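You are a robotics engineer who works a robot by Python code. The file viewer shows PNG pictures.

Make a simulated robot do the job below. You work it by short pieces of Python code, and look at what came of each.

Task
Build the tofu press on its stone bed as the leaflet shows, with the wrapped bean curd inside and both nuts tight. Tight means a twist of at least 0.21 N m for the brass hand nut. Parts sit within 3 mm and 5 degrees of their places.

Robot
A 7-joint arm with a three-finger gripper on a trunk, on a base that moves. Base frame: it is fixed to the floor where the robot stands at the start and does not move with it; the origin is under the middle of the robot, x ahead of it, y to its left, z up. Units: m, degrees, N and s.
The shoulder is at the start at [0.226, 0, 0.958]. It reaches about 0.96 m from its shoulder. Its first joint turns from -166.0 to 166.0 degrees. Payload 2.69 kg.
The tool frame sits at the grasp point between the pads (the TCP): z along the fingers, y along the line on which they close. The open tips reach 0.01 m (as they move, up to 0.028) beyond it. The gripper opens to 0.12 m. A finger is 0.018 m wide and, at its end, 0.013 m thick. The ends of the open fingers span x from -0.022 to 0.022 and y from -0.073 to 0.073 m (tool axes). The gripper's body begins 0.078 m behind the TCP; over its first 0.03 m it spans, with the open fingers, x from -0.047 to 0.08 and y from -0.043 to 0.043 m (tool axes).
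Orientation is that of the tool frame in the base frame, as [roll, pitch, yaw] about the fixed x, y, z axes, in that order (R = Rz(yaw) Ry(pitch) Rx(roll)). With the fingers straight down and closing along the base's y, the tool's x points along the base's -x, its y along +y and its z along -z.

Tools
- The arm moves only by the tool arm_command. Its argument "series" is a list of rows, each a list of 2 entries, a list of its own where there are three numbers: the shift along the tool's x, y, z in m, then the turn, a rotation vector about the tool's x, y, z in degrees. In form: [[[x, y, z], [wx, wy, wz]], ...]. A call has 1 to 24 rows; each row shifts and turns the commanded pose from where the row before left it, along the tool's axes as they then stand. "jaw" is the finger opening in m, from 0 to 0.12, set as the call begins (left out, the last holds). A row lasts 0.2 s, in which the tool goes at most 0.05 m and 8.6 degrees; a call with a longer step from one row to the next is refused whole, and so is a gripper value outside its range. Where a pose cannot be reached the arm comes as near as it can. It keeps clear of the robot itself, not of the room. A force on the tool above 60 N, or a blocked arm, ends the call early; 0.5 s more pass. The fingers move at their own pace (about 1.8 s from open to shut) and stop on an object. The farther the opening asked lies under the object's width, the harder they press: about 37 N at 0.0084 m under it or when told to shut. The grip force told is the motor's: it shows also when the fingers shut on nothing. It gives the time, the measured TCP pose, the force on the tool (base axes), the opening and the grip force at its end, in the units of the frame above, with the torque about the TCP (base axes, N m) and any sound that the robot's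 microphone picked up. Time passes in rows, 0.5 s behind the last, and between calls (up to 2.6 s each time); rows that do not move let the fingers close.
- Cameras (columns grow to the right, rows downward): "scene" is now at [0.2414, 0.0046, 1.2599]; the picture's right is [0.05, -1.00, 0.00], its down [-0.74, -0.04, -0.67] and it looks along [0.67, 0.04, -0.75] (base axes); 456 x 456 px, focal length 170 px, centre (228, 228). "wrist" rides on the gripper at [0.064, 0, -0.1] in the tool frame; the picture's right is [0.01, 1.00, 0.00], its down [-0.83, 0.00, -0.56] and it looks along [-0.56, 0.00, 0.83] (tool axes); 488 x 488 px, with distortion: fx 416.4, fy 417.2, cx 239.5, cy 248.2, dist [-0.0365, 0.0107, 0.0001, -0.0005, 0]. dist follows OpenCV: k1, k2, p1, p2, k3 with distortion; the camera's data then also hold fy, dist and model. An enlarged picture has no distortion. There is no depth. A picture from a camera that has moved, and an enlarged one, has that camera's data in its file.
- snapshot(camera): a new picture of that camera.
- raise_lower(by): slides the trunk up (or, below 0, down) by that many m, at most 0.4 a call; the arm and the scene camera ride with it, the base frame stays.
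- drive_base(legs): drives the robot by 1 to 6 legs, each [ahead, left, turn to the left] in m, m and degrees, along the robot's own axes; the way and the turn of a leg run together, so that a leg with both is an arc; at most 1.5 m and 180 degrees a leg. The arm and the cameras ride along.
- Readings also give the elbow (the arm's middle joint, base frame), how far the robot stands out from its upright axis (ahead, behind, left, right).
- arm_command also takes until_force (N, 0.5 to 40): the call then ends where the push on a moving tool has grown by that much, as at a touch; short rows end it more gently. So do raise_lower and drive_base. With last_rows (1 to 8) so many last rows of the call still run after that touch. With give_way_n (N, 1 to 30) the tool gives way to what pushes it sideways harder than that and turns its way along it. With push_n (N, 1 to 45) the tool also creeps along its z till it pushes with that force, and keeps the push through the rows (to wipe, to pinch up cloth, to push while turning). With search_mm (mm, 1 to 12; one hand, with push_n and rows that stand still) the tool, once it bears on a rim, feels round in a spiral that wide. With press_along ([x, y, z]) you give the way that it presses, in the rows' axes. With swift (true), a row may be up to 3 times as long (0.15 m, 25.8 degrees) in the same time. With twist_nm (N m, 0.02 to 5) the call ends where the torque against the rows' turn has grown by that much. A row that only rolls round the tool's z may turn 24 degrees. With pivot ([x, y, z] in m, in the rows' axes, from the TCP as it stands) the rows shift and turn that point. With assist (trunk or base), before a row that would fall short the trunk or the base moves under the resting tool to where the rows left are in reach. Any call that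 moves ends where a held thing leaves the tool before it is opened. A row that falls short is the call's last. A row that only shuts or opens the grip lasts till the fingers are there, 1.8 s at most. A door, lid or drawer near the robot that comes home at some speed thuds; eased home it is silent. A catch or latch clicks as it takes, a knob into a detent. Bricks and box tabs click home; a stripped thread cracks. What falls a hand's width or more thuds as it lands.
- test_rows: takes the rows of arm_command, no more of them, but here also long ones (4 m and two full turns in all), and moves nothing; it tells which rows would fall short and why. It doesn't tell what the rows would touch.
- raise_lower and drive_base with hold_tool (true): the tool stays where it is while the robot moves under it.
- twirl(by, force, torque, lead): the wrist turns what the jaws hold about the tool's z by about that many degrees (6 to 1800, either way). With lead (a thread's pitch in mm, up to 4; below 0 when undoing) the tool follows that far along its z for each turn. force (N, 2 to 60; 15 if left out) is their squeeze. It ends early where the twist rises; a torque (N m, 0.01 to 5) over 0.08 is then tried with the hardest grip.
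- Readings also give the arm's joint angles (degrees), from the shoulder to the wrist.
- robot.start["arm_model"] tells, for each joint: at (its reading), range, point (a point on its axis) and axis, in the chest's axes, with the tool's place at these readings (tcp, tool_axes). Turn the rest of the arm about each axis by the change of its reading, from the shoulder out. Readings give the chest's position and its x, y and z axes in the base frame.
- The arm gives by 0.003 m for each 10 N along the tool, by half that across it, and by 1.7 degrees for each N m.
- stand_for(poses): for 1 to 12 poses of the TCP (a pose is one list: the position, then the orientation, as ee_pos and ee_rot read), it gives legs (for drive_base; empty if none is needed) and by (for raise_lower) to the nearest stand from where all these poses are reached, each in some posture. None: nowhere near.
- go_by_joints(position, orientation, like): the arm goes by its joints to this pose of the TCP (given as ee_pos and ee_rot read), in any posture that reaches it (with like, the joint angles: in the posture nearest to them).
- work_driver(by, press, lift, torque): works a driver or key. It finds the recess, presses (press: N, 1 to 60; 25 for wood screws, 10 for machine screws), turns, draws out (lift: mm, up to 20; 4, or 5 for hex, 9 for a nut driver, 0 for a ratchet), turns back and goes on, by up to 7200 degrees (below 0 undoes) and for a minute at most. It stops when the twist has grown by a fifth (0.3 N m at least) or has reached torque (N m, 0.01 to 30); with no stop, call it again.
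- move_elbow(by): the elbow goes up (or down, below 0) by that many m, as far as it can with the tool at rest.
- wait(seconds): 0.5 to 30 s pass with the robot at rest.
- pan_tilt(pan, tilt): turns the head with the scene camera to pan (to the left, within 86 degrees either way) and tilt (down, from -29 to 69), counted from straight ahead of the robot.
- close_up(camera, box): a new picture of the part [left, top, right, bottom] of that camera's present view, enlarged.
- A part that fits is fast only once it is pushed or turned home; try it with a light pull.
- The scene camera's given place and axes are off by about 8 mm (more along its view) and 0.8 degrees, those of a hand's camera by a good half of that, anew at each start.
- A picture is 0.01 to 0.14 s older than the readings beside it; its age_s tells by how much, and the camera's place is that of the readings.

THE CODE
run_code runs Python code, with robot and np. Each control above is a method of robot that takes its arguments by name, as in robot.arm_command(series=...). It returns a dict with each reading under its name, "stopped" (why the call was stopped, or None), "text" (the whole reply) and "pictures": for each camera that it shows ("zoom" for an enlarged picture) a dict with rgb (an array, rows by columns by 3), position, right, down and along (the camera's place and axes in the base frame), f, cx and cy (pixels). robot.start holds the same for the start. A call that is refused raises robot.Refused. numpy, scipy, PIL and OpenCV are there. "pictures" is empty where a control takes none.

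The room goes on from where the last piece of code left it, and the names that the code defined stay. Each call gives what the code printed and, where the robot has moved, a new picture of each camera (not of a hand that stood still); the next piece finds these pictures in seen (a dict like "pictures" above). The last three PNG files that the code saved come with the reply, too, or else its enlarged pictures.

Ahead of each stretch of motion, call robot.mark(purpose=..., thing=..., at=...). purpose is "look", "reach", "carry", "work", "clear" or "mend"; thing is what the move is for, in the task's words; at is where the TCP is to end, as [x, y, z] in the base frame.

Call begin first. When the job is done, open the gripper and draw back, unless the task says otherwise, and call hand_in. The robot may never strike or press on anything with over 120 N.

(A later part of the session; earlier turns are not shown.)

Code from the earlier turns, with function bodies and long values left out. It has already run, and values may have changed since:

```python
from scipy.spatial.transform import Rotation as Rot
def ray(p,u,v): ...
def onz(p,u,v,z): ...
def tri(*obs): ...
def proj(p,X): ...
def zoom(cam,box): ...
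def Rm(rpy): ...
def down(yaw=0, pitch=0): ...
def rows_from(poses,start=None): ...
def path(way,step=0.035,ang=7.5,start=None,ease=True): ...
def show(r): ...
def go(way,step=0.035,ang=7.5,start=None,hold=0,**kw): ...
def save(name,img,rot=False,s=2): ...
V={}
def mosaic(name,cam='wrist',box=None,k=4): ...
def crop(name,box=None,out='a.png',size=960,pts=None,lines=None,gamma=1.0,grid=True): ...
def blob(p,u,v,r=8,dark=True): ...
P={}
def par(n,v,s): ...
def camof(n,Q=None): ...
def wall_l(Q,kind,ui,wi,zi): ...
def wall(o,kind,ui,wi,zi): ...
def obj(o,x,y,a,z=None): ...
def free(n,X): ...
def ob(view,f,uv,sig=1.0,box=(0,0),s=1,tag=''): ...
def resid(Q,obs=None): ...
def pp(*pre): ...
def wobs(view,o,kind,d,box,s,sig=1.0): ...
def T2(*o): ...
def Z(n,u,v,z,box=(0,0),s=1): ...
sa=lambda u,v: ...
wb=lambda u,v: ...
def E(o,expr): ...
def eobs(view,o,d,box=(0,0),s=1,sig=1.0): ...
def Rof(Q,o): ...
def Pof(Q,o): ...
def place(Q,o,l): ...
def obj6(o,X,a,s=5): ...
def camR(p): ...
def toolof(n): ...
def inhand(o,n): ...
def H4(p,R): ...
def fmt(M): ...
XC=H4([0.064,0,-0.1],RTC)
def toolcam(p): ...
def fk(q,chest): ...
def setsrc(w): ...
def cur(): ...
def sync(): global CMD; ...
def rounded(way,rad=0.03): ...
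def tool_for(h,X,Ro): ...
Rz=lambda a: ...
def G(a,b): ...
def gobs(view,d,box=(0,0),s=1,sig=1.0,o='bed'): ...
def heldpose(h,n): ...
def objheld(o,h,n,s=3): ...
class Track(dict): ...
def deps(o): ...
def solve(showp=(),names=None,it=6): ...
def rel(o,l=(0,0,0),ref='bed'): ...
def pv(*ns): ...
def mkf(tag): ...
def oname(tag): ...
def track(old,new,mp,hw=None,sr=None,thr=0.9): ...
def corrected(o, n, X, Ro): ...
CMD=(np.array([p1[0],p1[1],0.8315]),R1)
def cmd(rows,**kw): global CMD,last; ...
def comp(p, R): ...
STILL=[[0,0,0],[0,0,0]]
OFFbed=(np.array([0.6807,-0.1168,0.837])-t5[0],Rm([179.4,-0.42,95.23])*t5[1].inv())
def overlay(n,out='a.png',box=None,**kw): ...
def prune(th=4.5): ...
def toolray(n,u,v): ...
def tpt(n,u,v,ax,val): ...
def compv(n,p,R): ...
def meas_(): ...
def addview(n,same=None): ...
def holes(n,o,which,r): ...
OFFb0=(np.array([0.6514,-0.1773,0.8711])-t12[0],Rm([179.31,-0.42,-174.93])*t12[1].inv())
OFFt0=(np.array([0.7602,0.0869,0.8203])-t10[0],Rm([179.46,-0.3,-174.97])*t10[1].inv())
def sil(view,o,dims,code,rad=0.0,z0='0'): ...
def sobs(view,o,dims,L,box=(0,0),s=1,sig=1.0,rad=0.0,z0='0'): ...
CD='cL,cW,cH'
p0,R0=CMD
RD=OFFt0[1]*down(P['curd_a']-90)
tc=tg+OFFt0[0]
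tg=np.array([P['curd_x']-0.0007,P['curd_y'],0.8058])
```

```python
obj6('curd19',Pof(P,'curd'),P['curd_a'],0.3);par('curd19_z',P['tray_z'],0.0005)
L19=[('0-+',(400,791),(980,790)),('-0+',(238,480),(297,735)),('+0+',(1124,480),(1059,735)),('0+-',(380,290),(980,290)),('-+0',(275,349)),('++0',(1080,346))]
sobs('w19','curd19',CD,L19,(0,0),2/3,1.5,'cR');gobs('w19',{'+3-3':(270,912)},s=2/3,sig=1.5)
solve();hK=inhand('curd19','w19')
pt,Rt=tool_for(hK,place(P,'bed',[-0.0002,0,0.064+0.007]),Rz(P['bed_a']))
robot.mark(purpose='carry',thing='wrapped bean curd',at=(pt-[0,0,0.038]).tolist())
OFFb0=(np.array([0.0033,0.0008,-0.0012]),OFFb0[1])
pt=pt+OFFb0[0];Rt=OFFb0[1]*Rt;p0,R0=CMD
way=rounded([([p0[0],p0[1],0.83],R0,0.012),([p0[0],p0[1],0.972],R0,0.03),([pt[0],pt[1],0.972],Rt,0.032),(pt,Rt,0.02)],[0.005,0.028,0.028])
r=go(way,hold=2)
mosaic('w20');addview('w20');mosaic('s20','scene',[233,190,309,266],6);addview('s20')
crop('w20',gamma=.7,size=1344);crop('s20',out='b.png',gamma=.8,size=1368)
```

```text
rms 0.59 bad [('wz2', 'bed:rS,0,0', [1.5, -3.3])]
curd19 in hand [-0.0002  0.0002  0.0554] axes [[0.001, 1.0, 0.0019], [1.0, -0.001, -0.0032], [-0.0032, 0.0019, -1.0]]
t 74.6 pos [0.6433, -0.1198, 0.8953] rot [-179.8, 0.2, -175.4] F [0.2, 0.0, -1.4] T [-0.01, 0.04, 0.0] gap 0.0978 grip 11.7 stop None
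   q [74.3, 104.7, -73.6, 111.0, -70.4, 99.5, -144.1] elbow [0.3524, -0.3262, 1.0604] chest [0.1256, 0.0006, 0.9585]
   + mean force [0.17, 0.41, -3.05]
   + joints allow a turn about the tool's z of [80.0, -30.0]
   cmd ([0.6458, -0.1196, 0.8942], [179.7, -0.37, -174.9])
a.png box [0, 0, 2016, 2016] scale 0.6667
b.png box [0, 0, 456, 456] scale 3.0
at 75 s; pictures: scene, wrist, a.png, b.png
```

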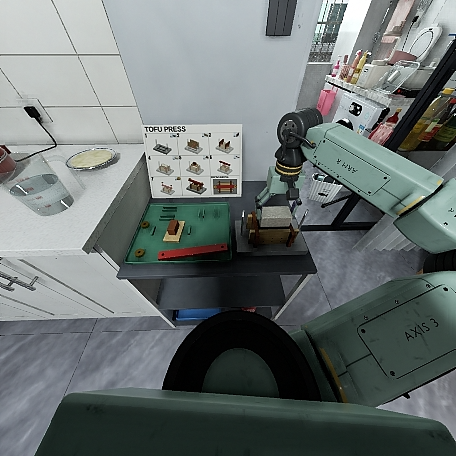

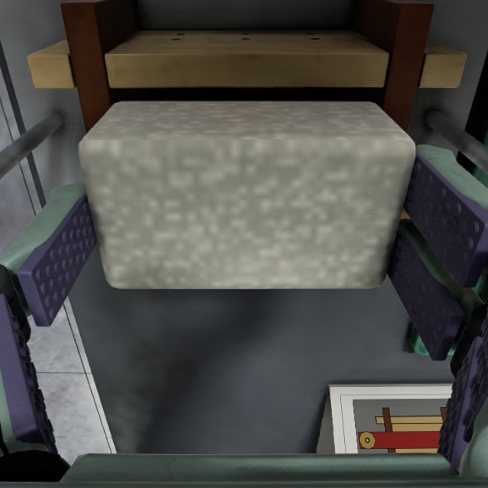

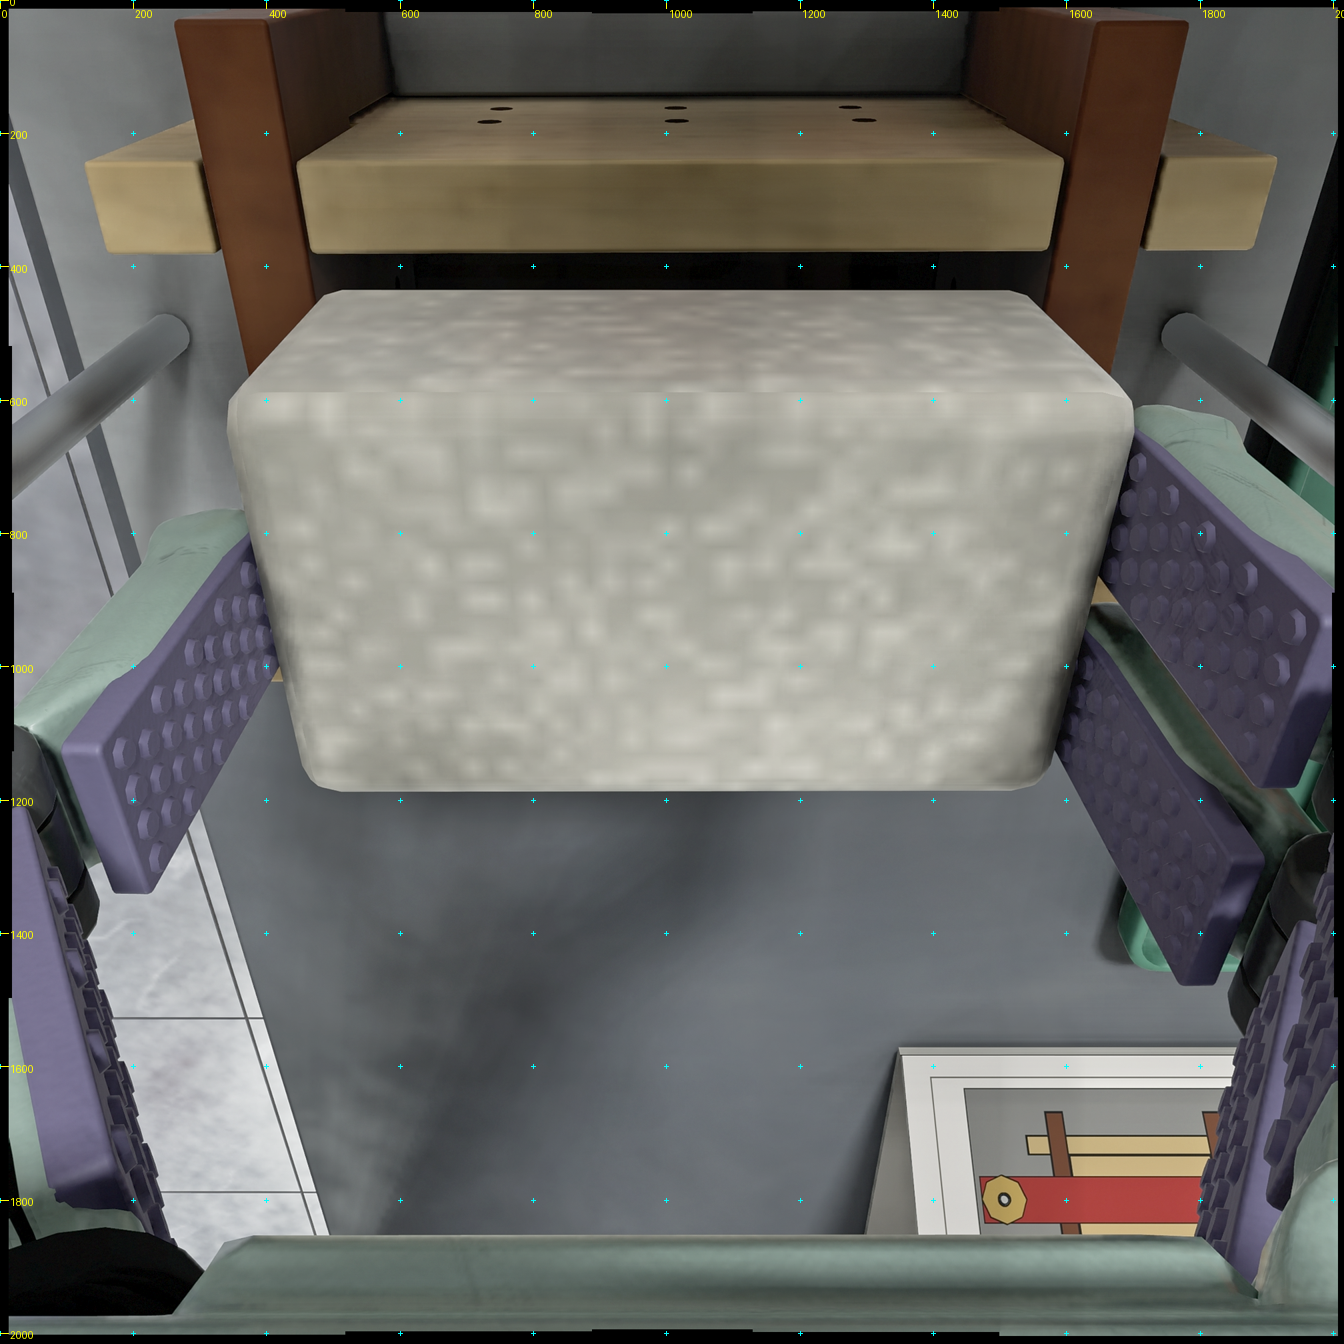

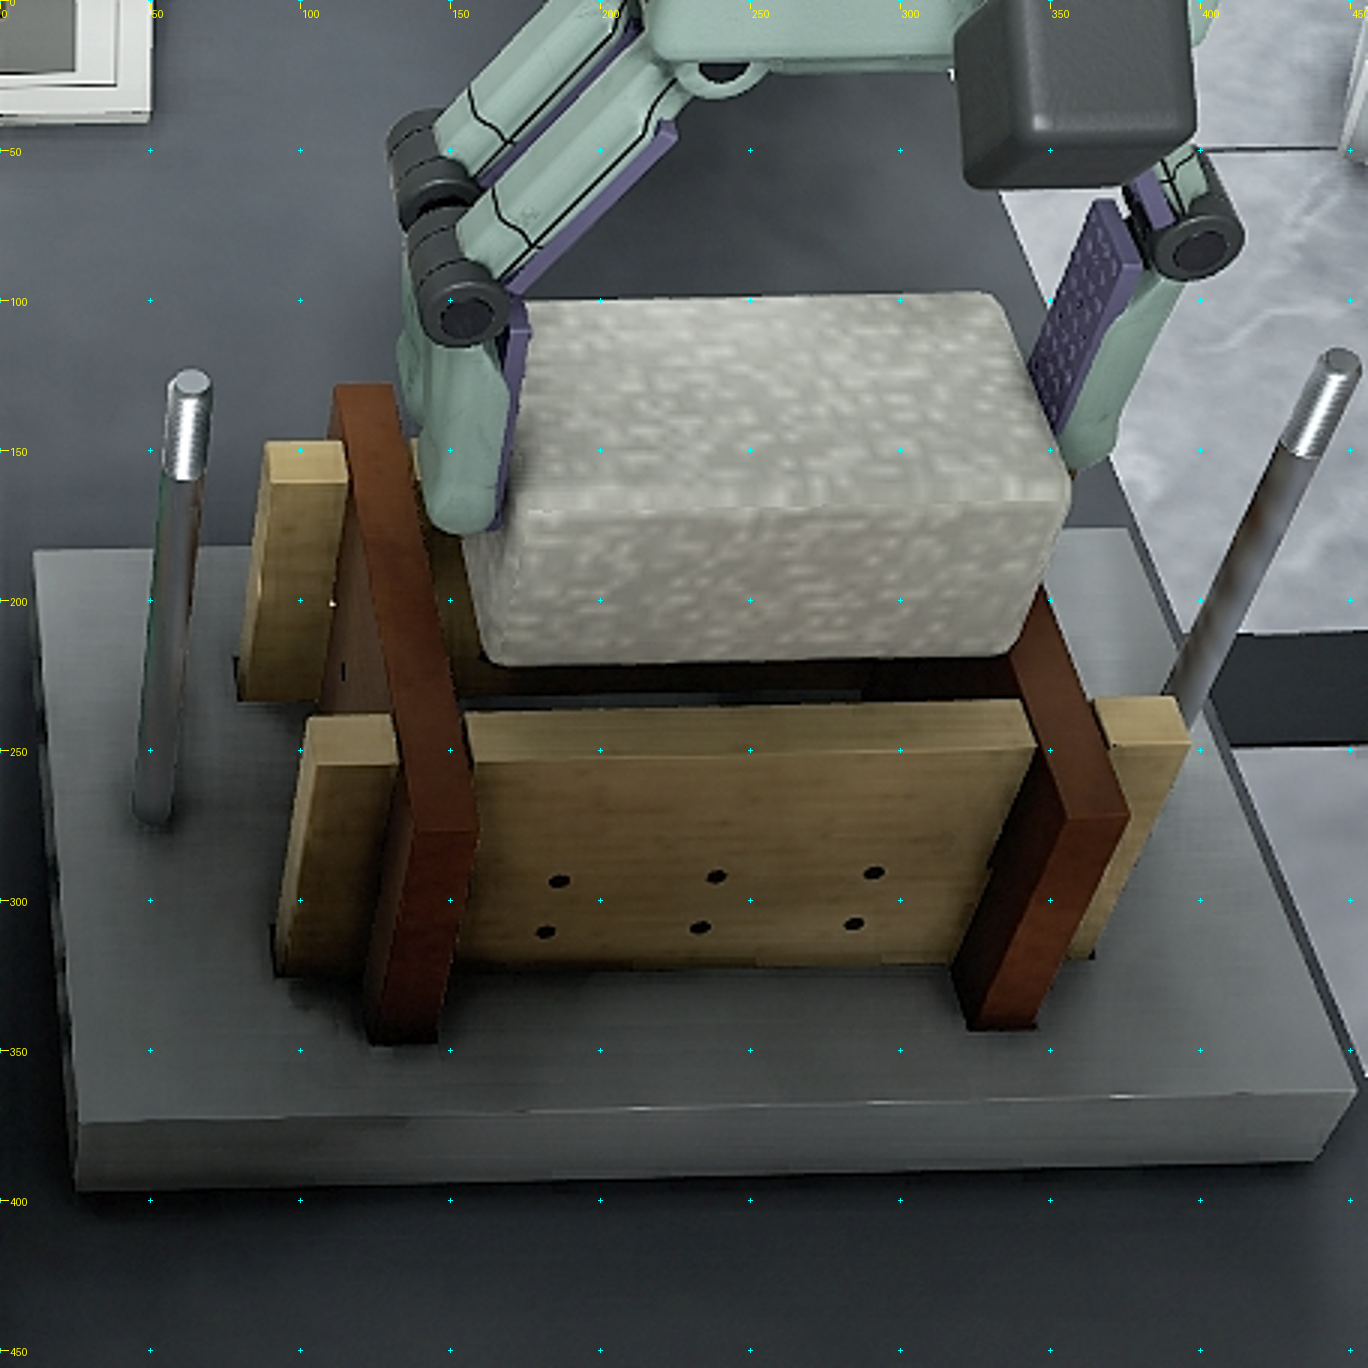

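```python
wobs('w20','Bg','l',{(-3,1,2):(85,161),(-3,-1,2):(108,254),(-1,1,2):(296,160),(-1,-1,2):(314,254),(1,1,2):(1064,156),(1,-1,2):(1048,251),(3,1,2):(1278,155),(3,-1,2):(1253,249)},(0,0),2/3,1.5)
wobs('w20','Df','e',{(-3,-1,2):(174,19),(-3,1,2):(267,19)},(0,0),2/3,1.5);wobs('w20','Cf','e',{(-3,-1,2):(1098,21),(-3,1,2):(1190,20)},(0,0),2/3,1.5)
eobs('w20','Bg',[('-hu,T/2,h1',(501.5,108.5)),('0,T/2,h1',(675.5,108)),('hu,T/2,h1',(850,107)),('-hu,T/2,h2',(489.5,122)),('0,T/2,h2',(676.5,121)),('hu,T/2,h2',(864.5,120))],s=2/3,sig=1.5)
eobs('w20','bed',{'-rS,0,0':(169,335),'rS,0,0':(1184,334)},s=2/3,sig=3)
objheld('curd20',hK,'w20',0.15);sobs('w20','curd20',CD,L19,(0,0),2/3,1.5,'cR')
solve();rel('curd20',(0,0,0.064));inhand('curd20','w20');pv('w20');pp('bed_z')
p1,R1=corrected('curd20','w20',place(P,'bed',[-0.0002,0,0.066]),Rz(P['bed_a']))
dz=0.066-(0.064+0.0015+0.0225-hK[0][2])
print(dz)
r=go([(p1,R1,0.003),(p1-[0,0,dz-0.004],R1,0.005),(p1-[0,0,dz],R1,0.002)],until_force=5,hold=1)
a=zoom('scene',[233,190,309,266]);save('a.png',a['rgb'])
```

```text
rms 0.59 bad [('wz2', 'bed:rS,0,0', [1.5, -3.3])]
curd20 rel mm [-0.73  0.45  7.3 ] deg [ 0.12  0.31 -0.14]
curd20 in hand [-0.0002  0.0002  0.0553] axes [[0.0012, 1.0, 0.0016], [1.0, -0.0012, -0.0023], [-0.0023, 0.0016, -1.0]]
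w20 [-0.08, 0.13, -0.13] [0.1, -0.04, 0.01] ([0.6422, -0.1206, 0.8958], [-179.78, 0.02, -175.47])
bed_z=0.7692(0.0004)
0.033414866944602974
t 77.7 pos [0.6428, -0.1202, 0.8589] rot [-180.0, 0.1, -174.7] F [0.6, -0.4, -2.4] T [-0.02, 0.03, 0.0] gap 0.0978 grip 11.2 stop stopped in row 12: the force on the tool changed by as much as was asked; the commanded pose now lies on the row's line, as far along as the tool got
   q [74.6, 101.8, -77.0, 113.4, -74.0, 96.8, -144.0] elbow [0.3523, -0.3265, 1.0393] chest [0.1256, 0.0006, 0.9584]
   + joints allow a turn about the tool's z of [120.0, -30.0]
   + stopped in row 12 the force on the tool changed by as much as was asked; the commanded pose now lies on the row's line, as far along as the tool got
   cmd ([0.6461, -0.1193, 0.8574], [179.38, -0.25, -174.76])
at 78 s; pictures: scene, wrist, a.png
```

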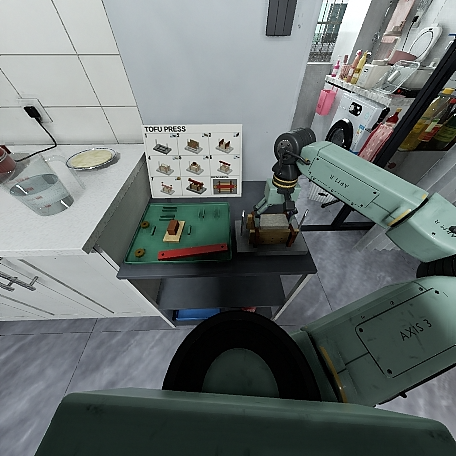

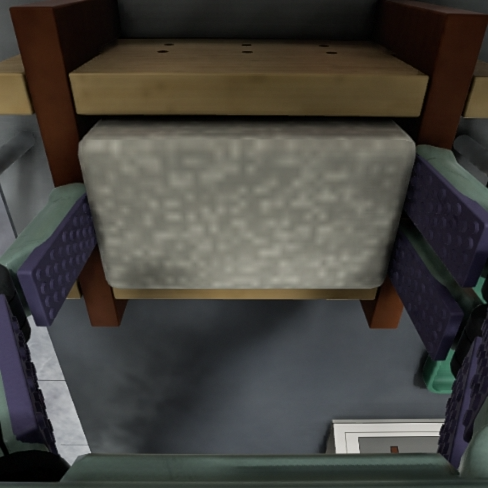

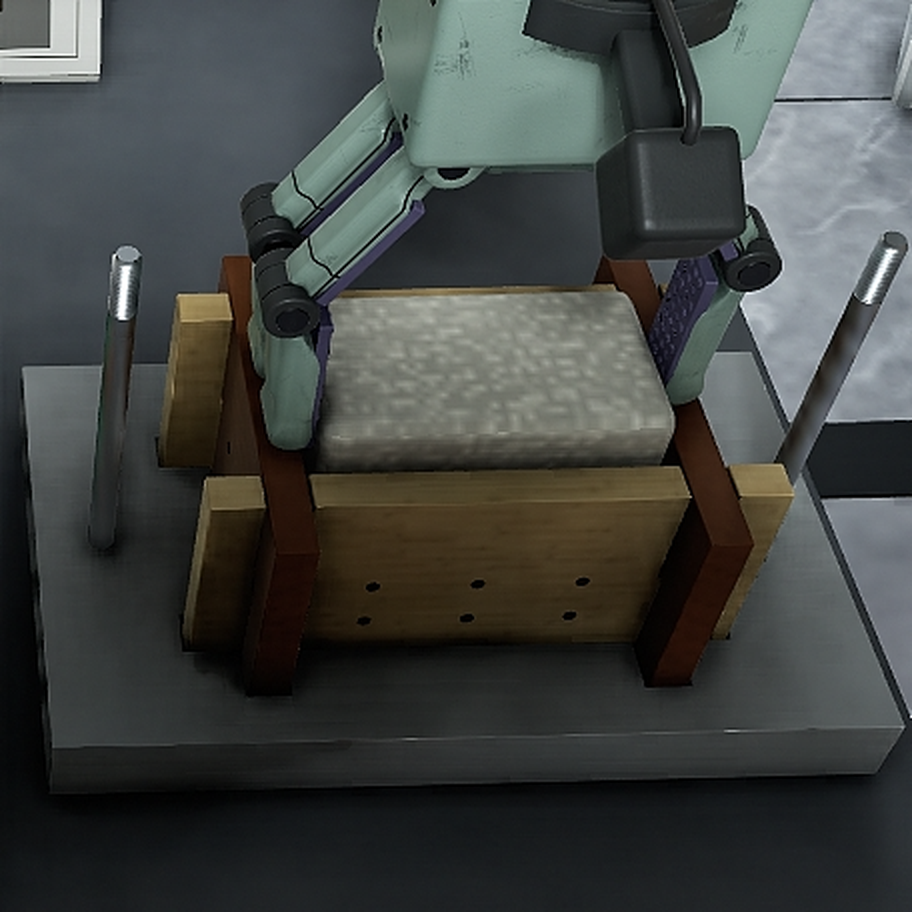

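```python
robot.mark(purpose='clear',thing='wrapped bean curd',at=CMD[0].tolist())
r=cmd([STILL]*2,jaw=0.102)
mosaic('w21');addview('w21');crop('w21',gamma=.7,size=1344)
obj('lid',0.652,0.237,-1)
for n,v in dict(pL=.1,pW=.056,pH=.01,kL=.05,kW=.025,kH=.03).items(): par(n,v,0.02)
eobs('s4','lid',{'-pL/2,pW/2,pH':(87,709),'-pL/2,-pW/2,pH':(551,730),'pL/2,-pW/2,pH':(747,128),'-pL/2,pW/2,0':(114,760),'-pL/2,-pW/2,0':(574,786)},(240,610),5,.6)
eobs('w1','lid',{'pL/2,-pW/2,pH':(67,1153),'pL/2,pW/2,pH':(654,1159),'(0,-pW/2,pH),(.02,-pW/2,pH)':(60,50),'(0,pW/2,pH),(.02,pW/2,pH)':(755,45)},(900,0),2,1.2)
eobs('w2','lid',{'-pL/2,pW/2,pH':(22,282),'pL/2,pW/2,pH':(378,312),'-pL/2,-pW/2,pH':(59,454)},(0,0),.4762,2.5)
KD='kL,kW,kH'
sobs('s4','lid',KD,[('+0+',(420,88)),('0++',(262,235)),('-+0',(238,470)),('-0-',(380,553)),('0--',(537,405)),('+-0',(562,180))],(240,610),5,.6,0.0018,'pH')
sobs('w1','lid',KD,[('+0+',(400,991)),('0++',(575,660)),('0--',(229,580)),('-0-',(400,278))],(900,0),2,1.2,0.0018,'pH')
solve(['lid_','pL','pW','pH','kL','kW','kH'])
a=zoom('scene',[233,190,309,266]);save('b.png',a['rgb'])
```

```text
t 78.5 pos [0.6428, -0.1202, 0.8589] rot [-180.0, 0.1, -174.7] F [1.2, 0.0, -0.2] T [0.0, -0.03, 0.01] gap 0.1019 grip 0.1 stop None
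   q [74.6, 101.8, -77.0, 113.4, -74.0, 96.8, -144.0] elbow [0.3523, -0.3265, 1.0393] chest [0.1255, 0.0006, 0.9585]
   + mean force [0.06, -0.18, -0.95]
   + joints allow a turn about the tool's z of [120.0, -30.0]
   cmd ([0.6461, -0.1193, 0.8574], [179.38, -0.25, -174.76])
a.png box [0, 0, 2016, 2016] scale 0.6667
rms 0.59 bad [('wz2', 'bed:rS,0,0', [1.5, -3.4])]
lid_x=0.6508(0.0004)  lid_y=0.2374(0.0004)  lid_a=-0.6658(0.1177)
pL=0.1009(0.0003)
pW=0.0574(0.0002)
pH=0.0112(0.0003)
kL=0.0517(0.0003)
kW=0.0279(0.0003)
kH=0.0320(0.0005)
at 79 s; pictures: scene, wrist, a.png, b.png
```

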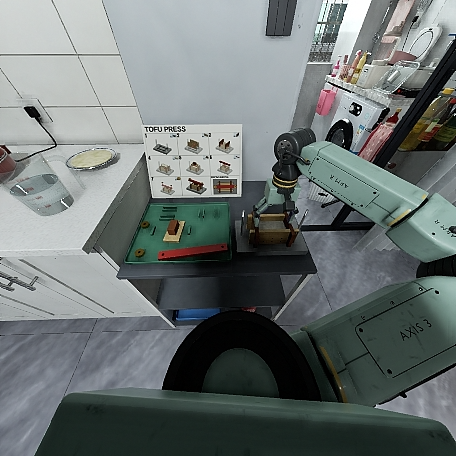

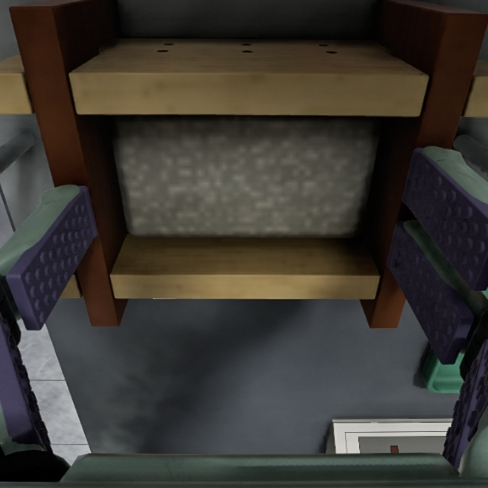

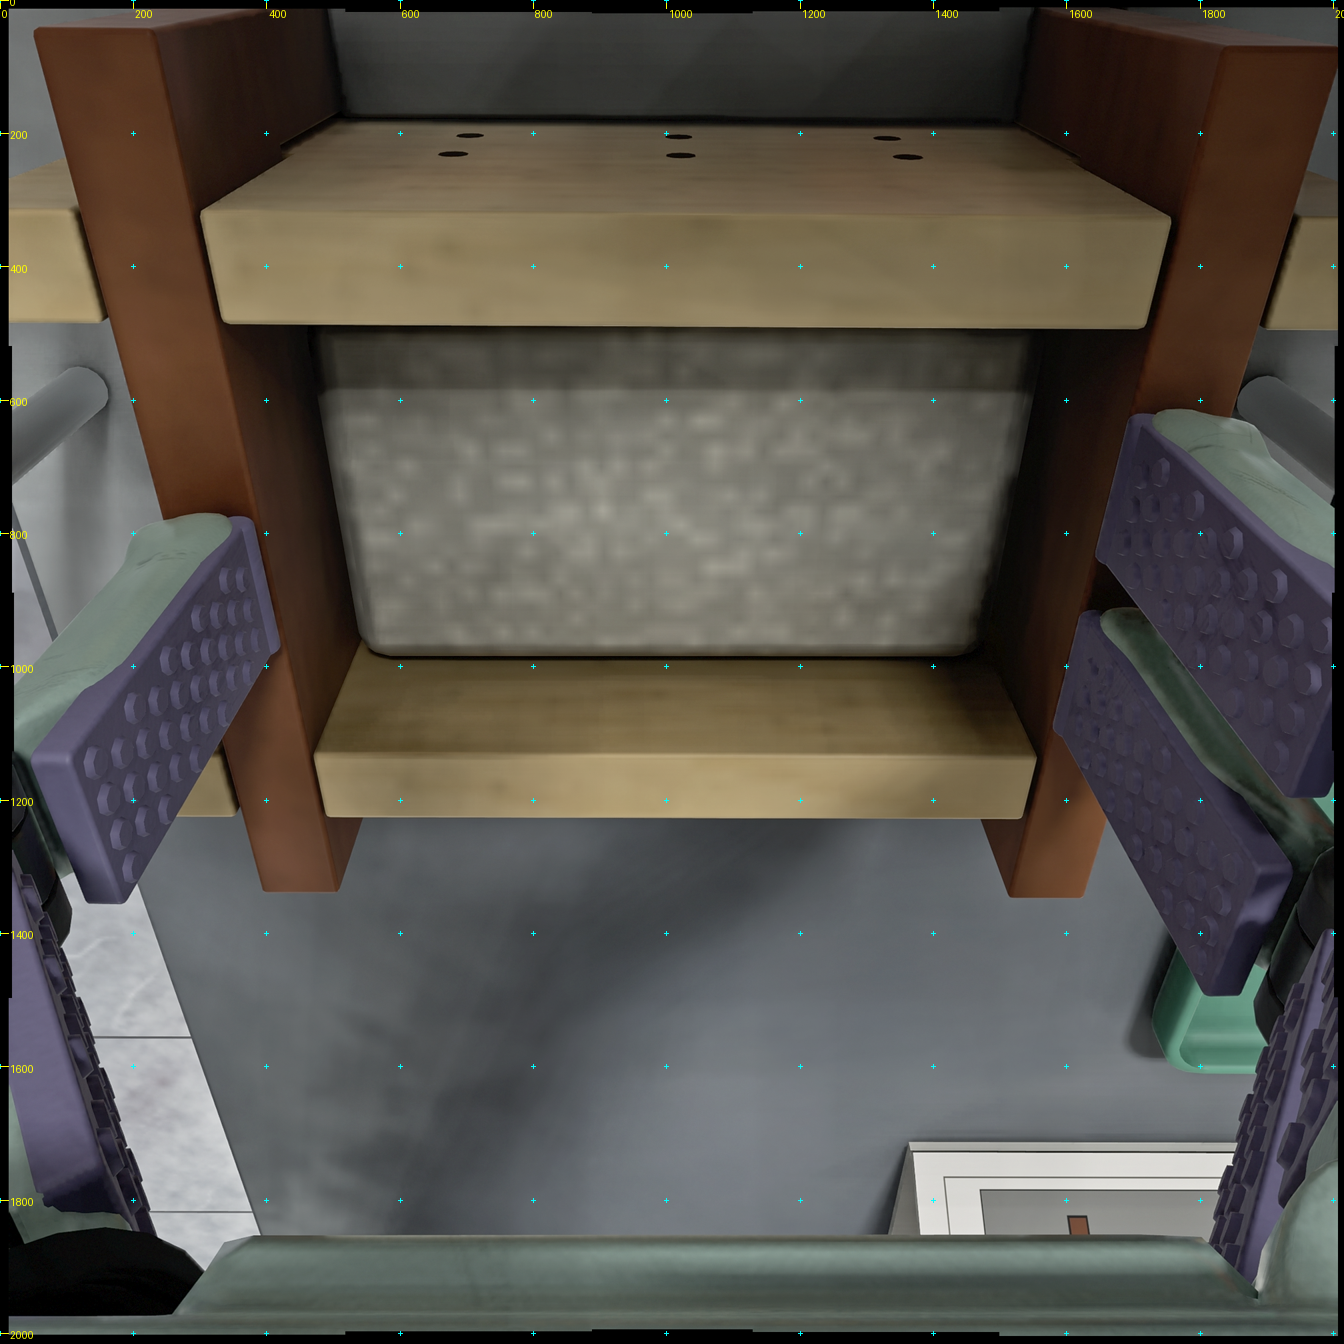

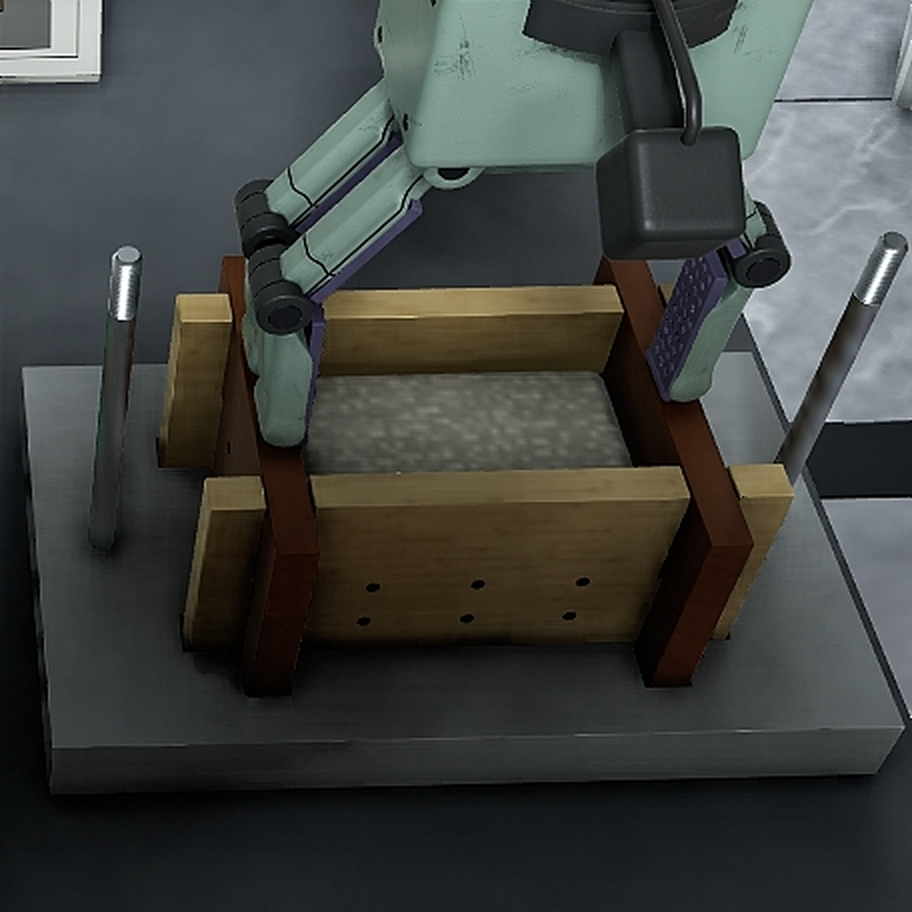

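```python
wobs('w21','Bg','l',{(-1,1,2):(199,210),(-1,-1,2):(224,324),(1,1,2):(1173,216),(1,-1,2):(1144,329)},(0,0),2/3,1.5)
wobs('w21','Af','l',{(-1,1,2):(313,754),(-1,-1,2):(328,817),(1,1,2):(1037,757),(1,-1,2):(1022,819)},(0,0),2/3,1.5)
wobs('w21','Df','e',{(-3,-1,2):(33,28),(-3,1,2):(153,29),(3,-1,2):(263,892),(3,1,2):(339,892)},(0,0),2/3,1.5);wobs('w21','Cf','e',{(-3,-1,2):(1227,46),(3,-1,2):(1009,898),(3,1,2):(1084,898)},(0,0),2/3,1.5)
eobs('w21','Bg',[('-hu,T/2,h1',(470,135.5)),('0,T/2,h1',(678.5,137)),('hu,T/2,h1',(887,138.5)),('-hu,T/2,h2',(453.5,154)),('0,T/2,h2',(680.5,155.5)),('hu,T/2,h2',(908,157))],s=2/3,sig=1.5)
obj('curdf',P['bed_x'],P['bed_y'],P['bed_a'],P['bed_z'])
solve()
sobs('w21','curdf',CD,[('0-+',(410,656),(930,657)),('-0+',(320,410),(357,610)),('+0+',(1027,410),(984,615))],(0,0),2/3,3,'cR')
solve();rel('curdf')
V['tool']=dict(V['w21']);V['tool'].update(position=XC[:3,3].copy(),right=XC[:3,0],down=XC[:3,1],along=XC[:3,2],pk=None,fixed=True)
def setsrc(w):
    for n,p in V.items():
        if p['cam']!='wrist' or p.get('fixed') or 'raw' not in p: continue
        Ms=[p['raw'],H4(p['ee_pos'],Rm(p['ee_rot']))@XC,fk(p['q'],p['chest']-0.001)@XC]
        R=Rot.from_matrix([M[:3,:3] for M in Ms]).mean(weights=w).as_matrix()
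        p['position']=sum(a*M[:3,3] for a,M in zip(w,Ms))/sum(w);p['right'],p['down'],p['along']=R.T
for uv,y in (((253,519),-1),((280,652),-1),((1128,416),1),((1095,556),1),((1079,613),1),((1053,729),1)): print(tpt('w21',uv[0]*1.5,uv[1]*1.5,1,y*0.051))
p0,R0=CMD;tg=np.array([P['lid_x']-0.0007,P['lid_y'],0.807]);RD=OFFt0[1]*down(P['lid_a']);tc=tg+[0.0015,0.001,-0.0008]
robot.mark(purpose='reach',thing='pressing lid',at=tg.tolist())
r=go(rounded([([p0[0],p0[1],0.948],R0,0.028),([0.648,0.07,0.948],RD,0.045),([tc[0],tc[1],0.895],RD,0.04),(tc+[0,0,0.025],RD,0.02)],[0.025,0.05,0.025]),jaw=0.055)
mosaic('w22');addview('w22');crop('w22',gamma=.8,size=1344)
mosaic('s22','scene',[100,190,200,280],6);addview('s22');crop('s22',out='b.png',gamma=.8,size=1200)
```

```text
rms 0.6 bad [('wz2', 'bed:rS,0,0', [1.5, -3.4])]
rms 0.6 bad [('wz2', 'bed:rS,0,0', [1.5, -3.4])]
curdf rel mm [-0.89 -1.47 -0.61] deg [0.   0.   0.27]
[ 0.0078 -0.051   0.0224]
[-0.0106 -0.051   0.0216]
[0.0209 0.051  0.022 ]
[0.0034 0.051  0.0215]
[-0.005   0.051   0.0221]
[-0.0226  0.051   0.0213]
t 82.2 pos [0.649, 0.2386, 0.8298] rot [-179.9, 0.2, 179.9] F [0.4, -0.4, -0.4] T [0.01, 0.01, 0.02] gap 0.0547 grip 0.1 stop None
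   q [24.5, 105.6, -86.5, 104.6, -74.3, 89.4, -99.4] elbow [0.5555, -0.1104, 1.0604] chest [0.1252, -0.0003, 0.9589]
   + joints allow a turn about the tool's z of [280.0, -70.0]
   cmd ([0.6516, 0.2385, 0.8312], [179.42, -0.34, 179.84])
a.png box [0, 0, 2016, 2016] scale 0.6667
b.png box [0, 0, 600, 540] scale 2.0
at 82 s; pictures: scene, wrist, a.png, b.png
```

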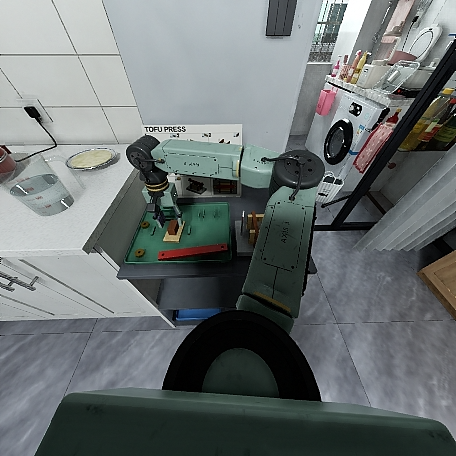

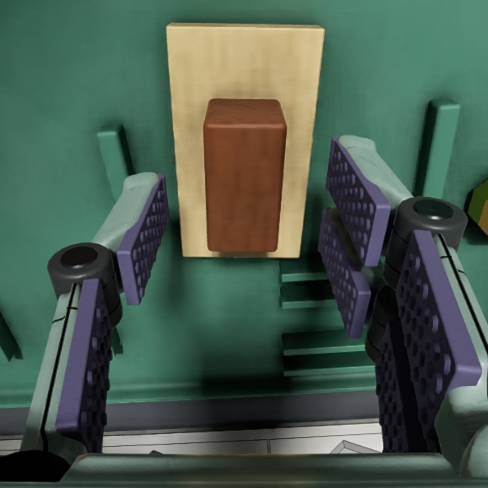

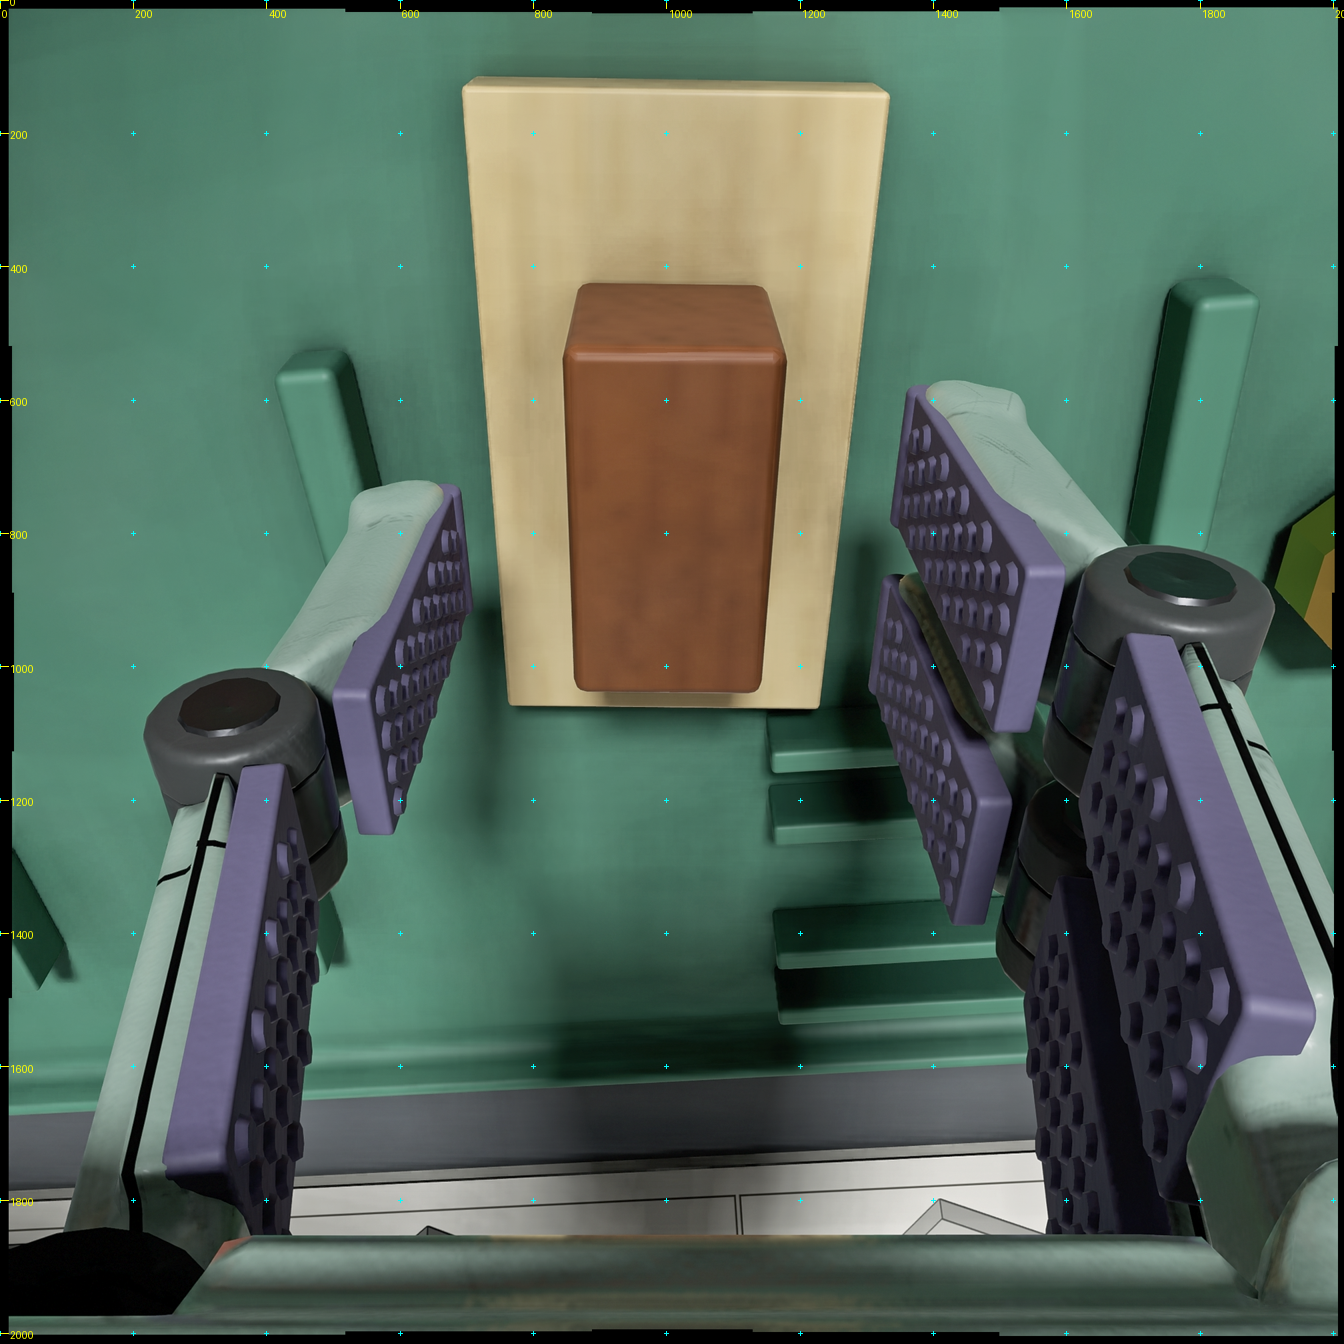

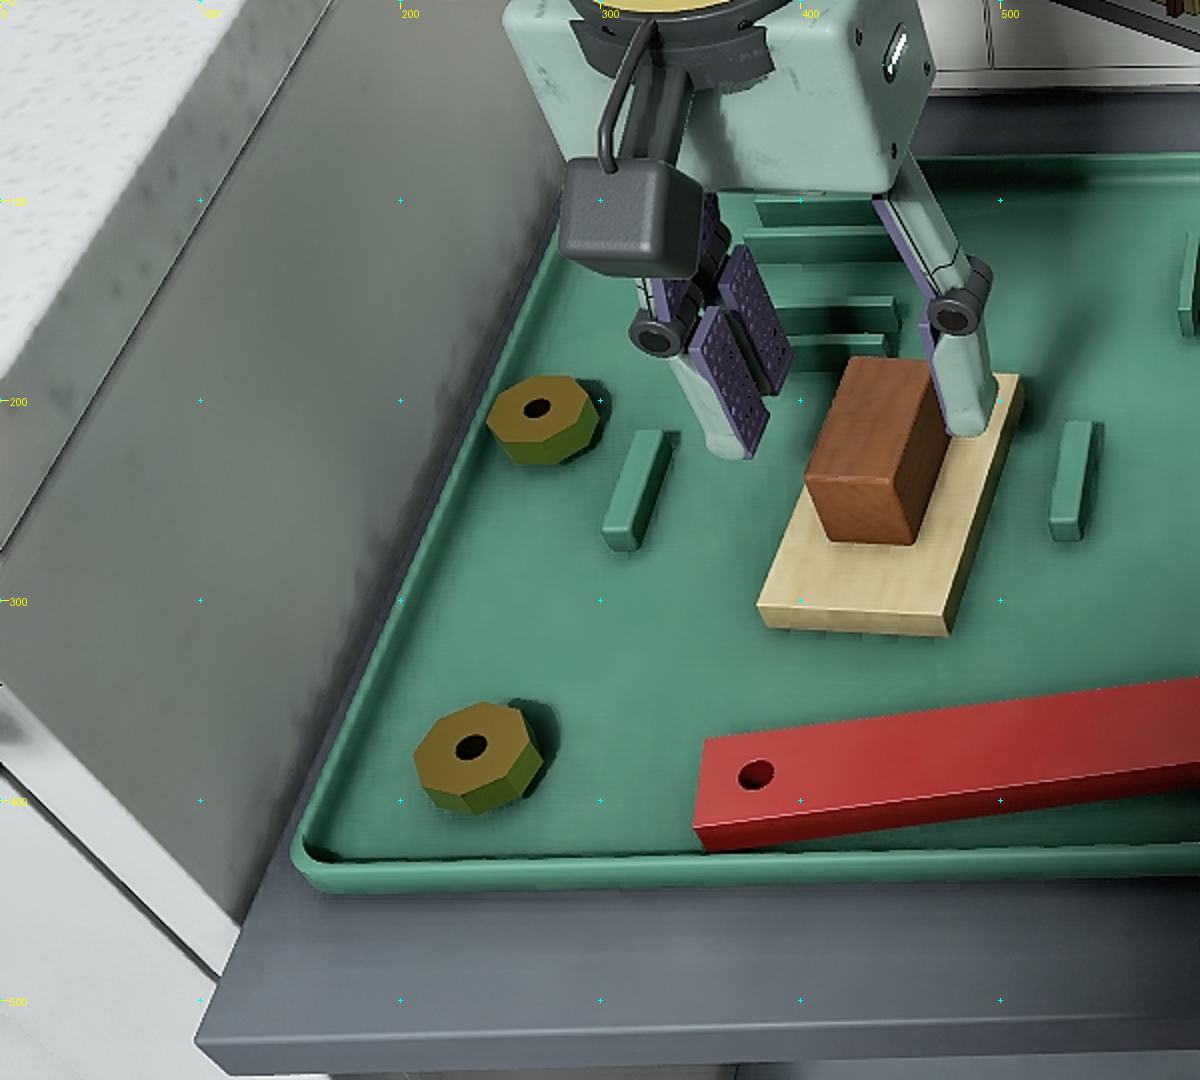

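```python
eobs('w22','lid',{'-pL/2,-pW/2,pH':(461,88),'-pL/2,pW/2,pH':(891,94),'pL/2,-pW/2,pH':(509,706),'pL/2,pW/2,pH':(820,710)},(0,0),2/3,1.5)
sobs('w22','lid',KD,[('+0+',(670,692)),('0++',(774,520)),('0-+',(568,520)),('-0-',(670,285)),('--0',(571,318)),('-+0',(776,320))],(0,0),2/3,1.5,0.0018,'pH')
track('s4','s22',{'lid':'lid'});solve(['lid_','pL','pW','pH','kL','kW','kH']);pv('w22')
tg=np.array([P['lid_x']-0.001,P['lid_y'],0.8065])
r=go([compv('w22',tg,down(P['lid_a']))],step=0.012,jaw=0.042)
r=cmd([STILL]*2,jaw=0.021)
assert 0.026<r['finger_gap']<0.030
m=meas_();hL=(m[1].inv().apply(Pof(P,'lid')-m[0]),m[1].inv()*Rz(P['lid_a']));print(hL[0])
pt,Rt=tool_for(hL,place(P,'bed',[-0.0002,0,0.064+0.007]),Rz(P['bed_a']-180))
robot.mark(purpose='carry',thing='pressing lid',at=(pt-[0,0,0.027]).tolist())
pt=pt+OFFbed[0];Rt=OFFbed[1]*Rt;p0,R0=CMD
way=rounded([([p0[0],p0[1],0.88],R0,0.025),([0.648,0.085,0.975],down(-55),0.035),([pt[0],pt[1],0.975],Rt,0.035),(pt,Rt,0.02)],[0.03,0.04,0.028])
tr=robot.test_rows(series=rows_from(path(way)))['text'];print(tr);assert 'every row' in tr
r=go(way,hold=1)
mosaic('w23');addview('w23');mosaic('s23','scene',[233,190,309,266],6);addview('s23')
crop('w23',gamma=.7,size=1344);crop('s23',out='b.png',gamma=.8,size=1368)
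```

```text
tracked s4 s22 5 of 5
rms 0.59 bad [('wz2', 'bed:rS,0,0', [1.5, -3.4])]
lid_x=0.6508(0.0004)  lid_y=0.2374(0.0004)  lid_a=-0.6628(0.0982)
pL=0.1010(0.0002)
pW=0.0574(0.0001)
pH=0.0112(0.0002)
kL=0.0517(0.0002)
kW=0.0280(0.0001)
kH=0.0318(0.0003)
w22 [0.15, 0.26, 0.2] [-0.01, -0.0, -0.05] ([0.6488, 0.238, 0.8291], [-179.88, 0.23, 179.94])
t 83.3 pos [0.6508, 0.2377, 0.8064] rot [179.6, -0.3, 179.3] F [-0.1, -0.1, -0.1] T [0.03, -0.01, 0.01] gap 0.0417 grip 0.0 stop None
   q [24.7, 103.8, -88.3, 105.1, -75.9, 87.6, -99.0] elbow [0.558, -0.1121, 1.0455] chest [0.1252, -0.0003, 0.9589]
   + joints allow a turn about the tool's z of [270.0, -70.0]
   cmd ([0.6526, 0.2378, 0.8086], [179.31, -0.58, 179.25])
t 84.4 pos [0.6509, 0.2376, 0.8067] rot [179.7, -0.1, 179.3] F [-0.5, -1.0, 0.5] T [-0.03, -0.02, -0.01] gap 0.0279 grip 28.4 stop None
   q [24.7, 103.8, -88.3, 105.1, -76.0, 87.7, -98.9] elbow [0.5582, -0.1137, 1.0462] chest [0.1252, -0.0003, 0.9589]
   + mean force [0.02, -0.02, 0.44]
   + joints allow a turn about the tool's z of [270.0, -70.0]
   cmd ([0.6526, 0.2378, 0.8086], [179.31, -0.58, 179.25])
[ 0.00035828 -0.00013389  0.05599891]
every row is in reach
t 88.8 pos [0.6432, -0.1215, 0.8934] rot [179.5, -0.1, 95.1] F [-0.5, -0.4, -1.5] T [0.0, 0.04, 0.02] gap 0.0279 grip 28.1 stop None
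   q [75.5, 106.9, -75.1, 111.2, -68.9, 96.6, -56.0] elbow [0.3442, -0.32, 1.0743] chest [0.1252, -0.0003, 0.9585]
   + joints allow a turn about the tool's z of [60.0, -120.0]
   cmd ([0.6454, -0.1208, 0.8947], [-179.88, -0.61, 94.99])
a.png box [0, 0, 2016, 2016] scale 0.6667
b.png box [0, 0, 456, 456] scale 3.0
at 89 s; pictures: scene, wrist, a.png, b.png
```

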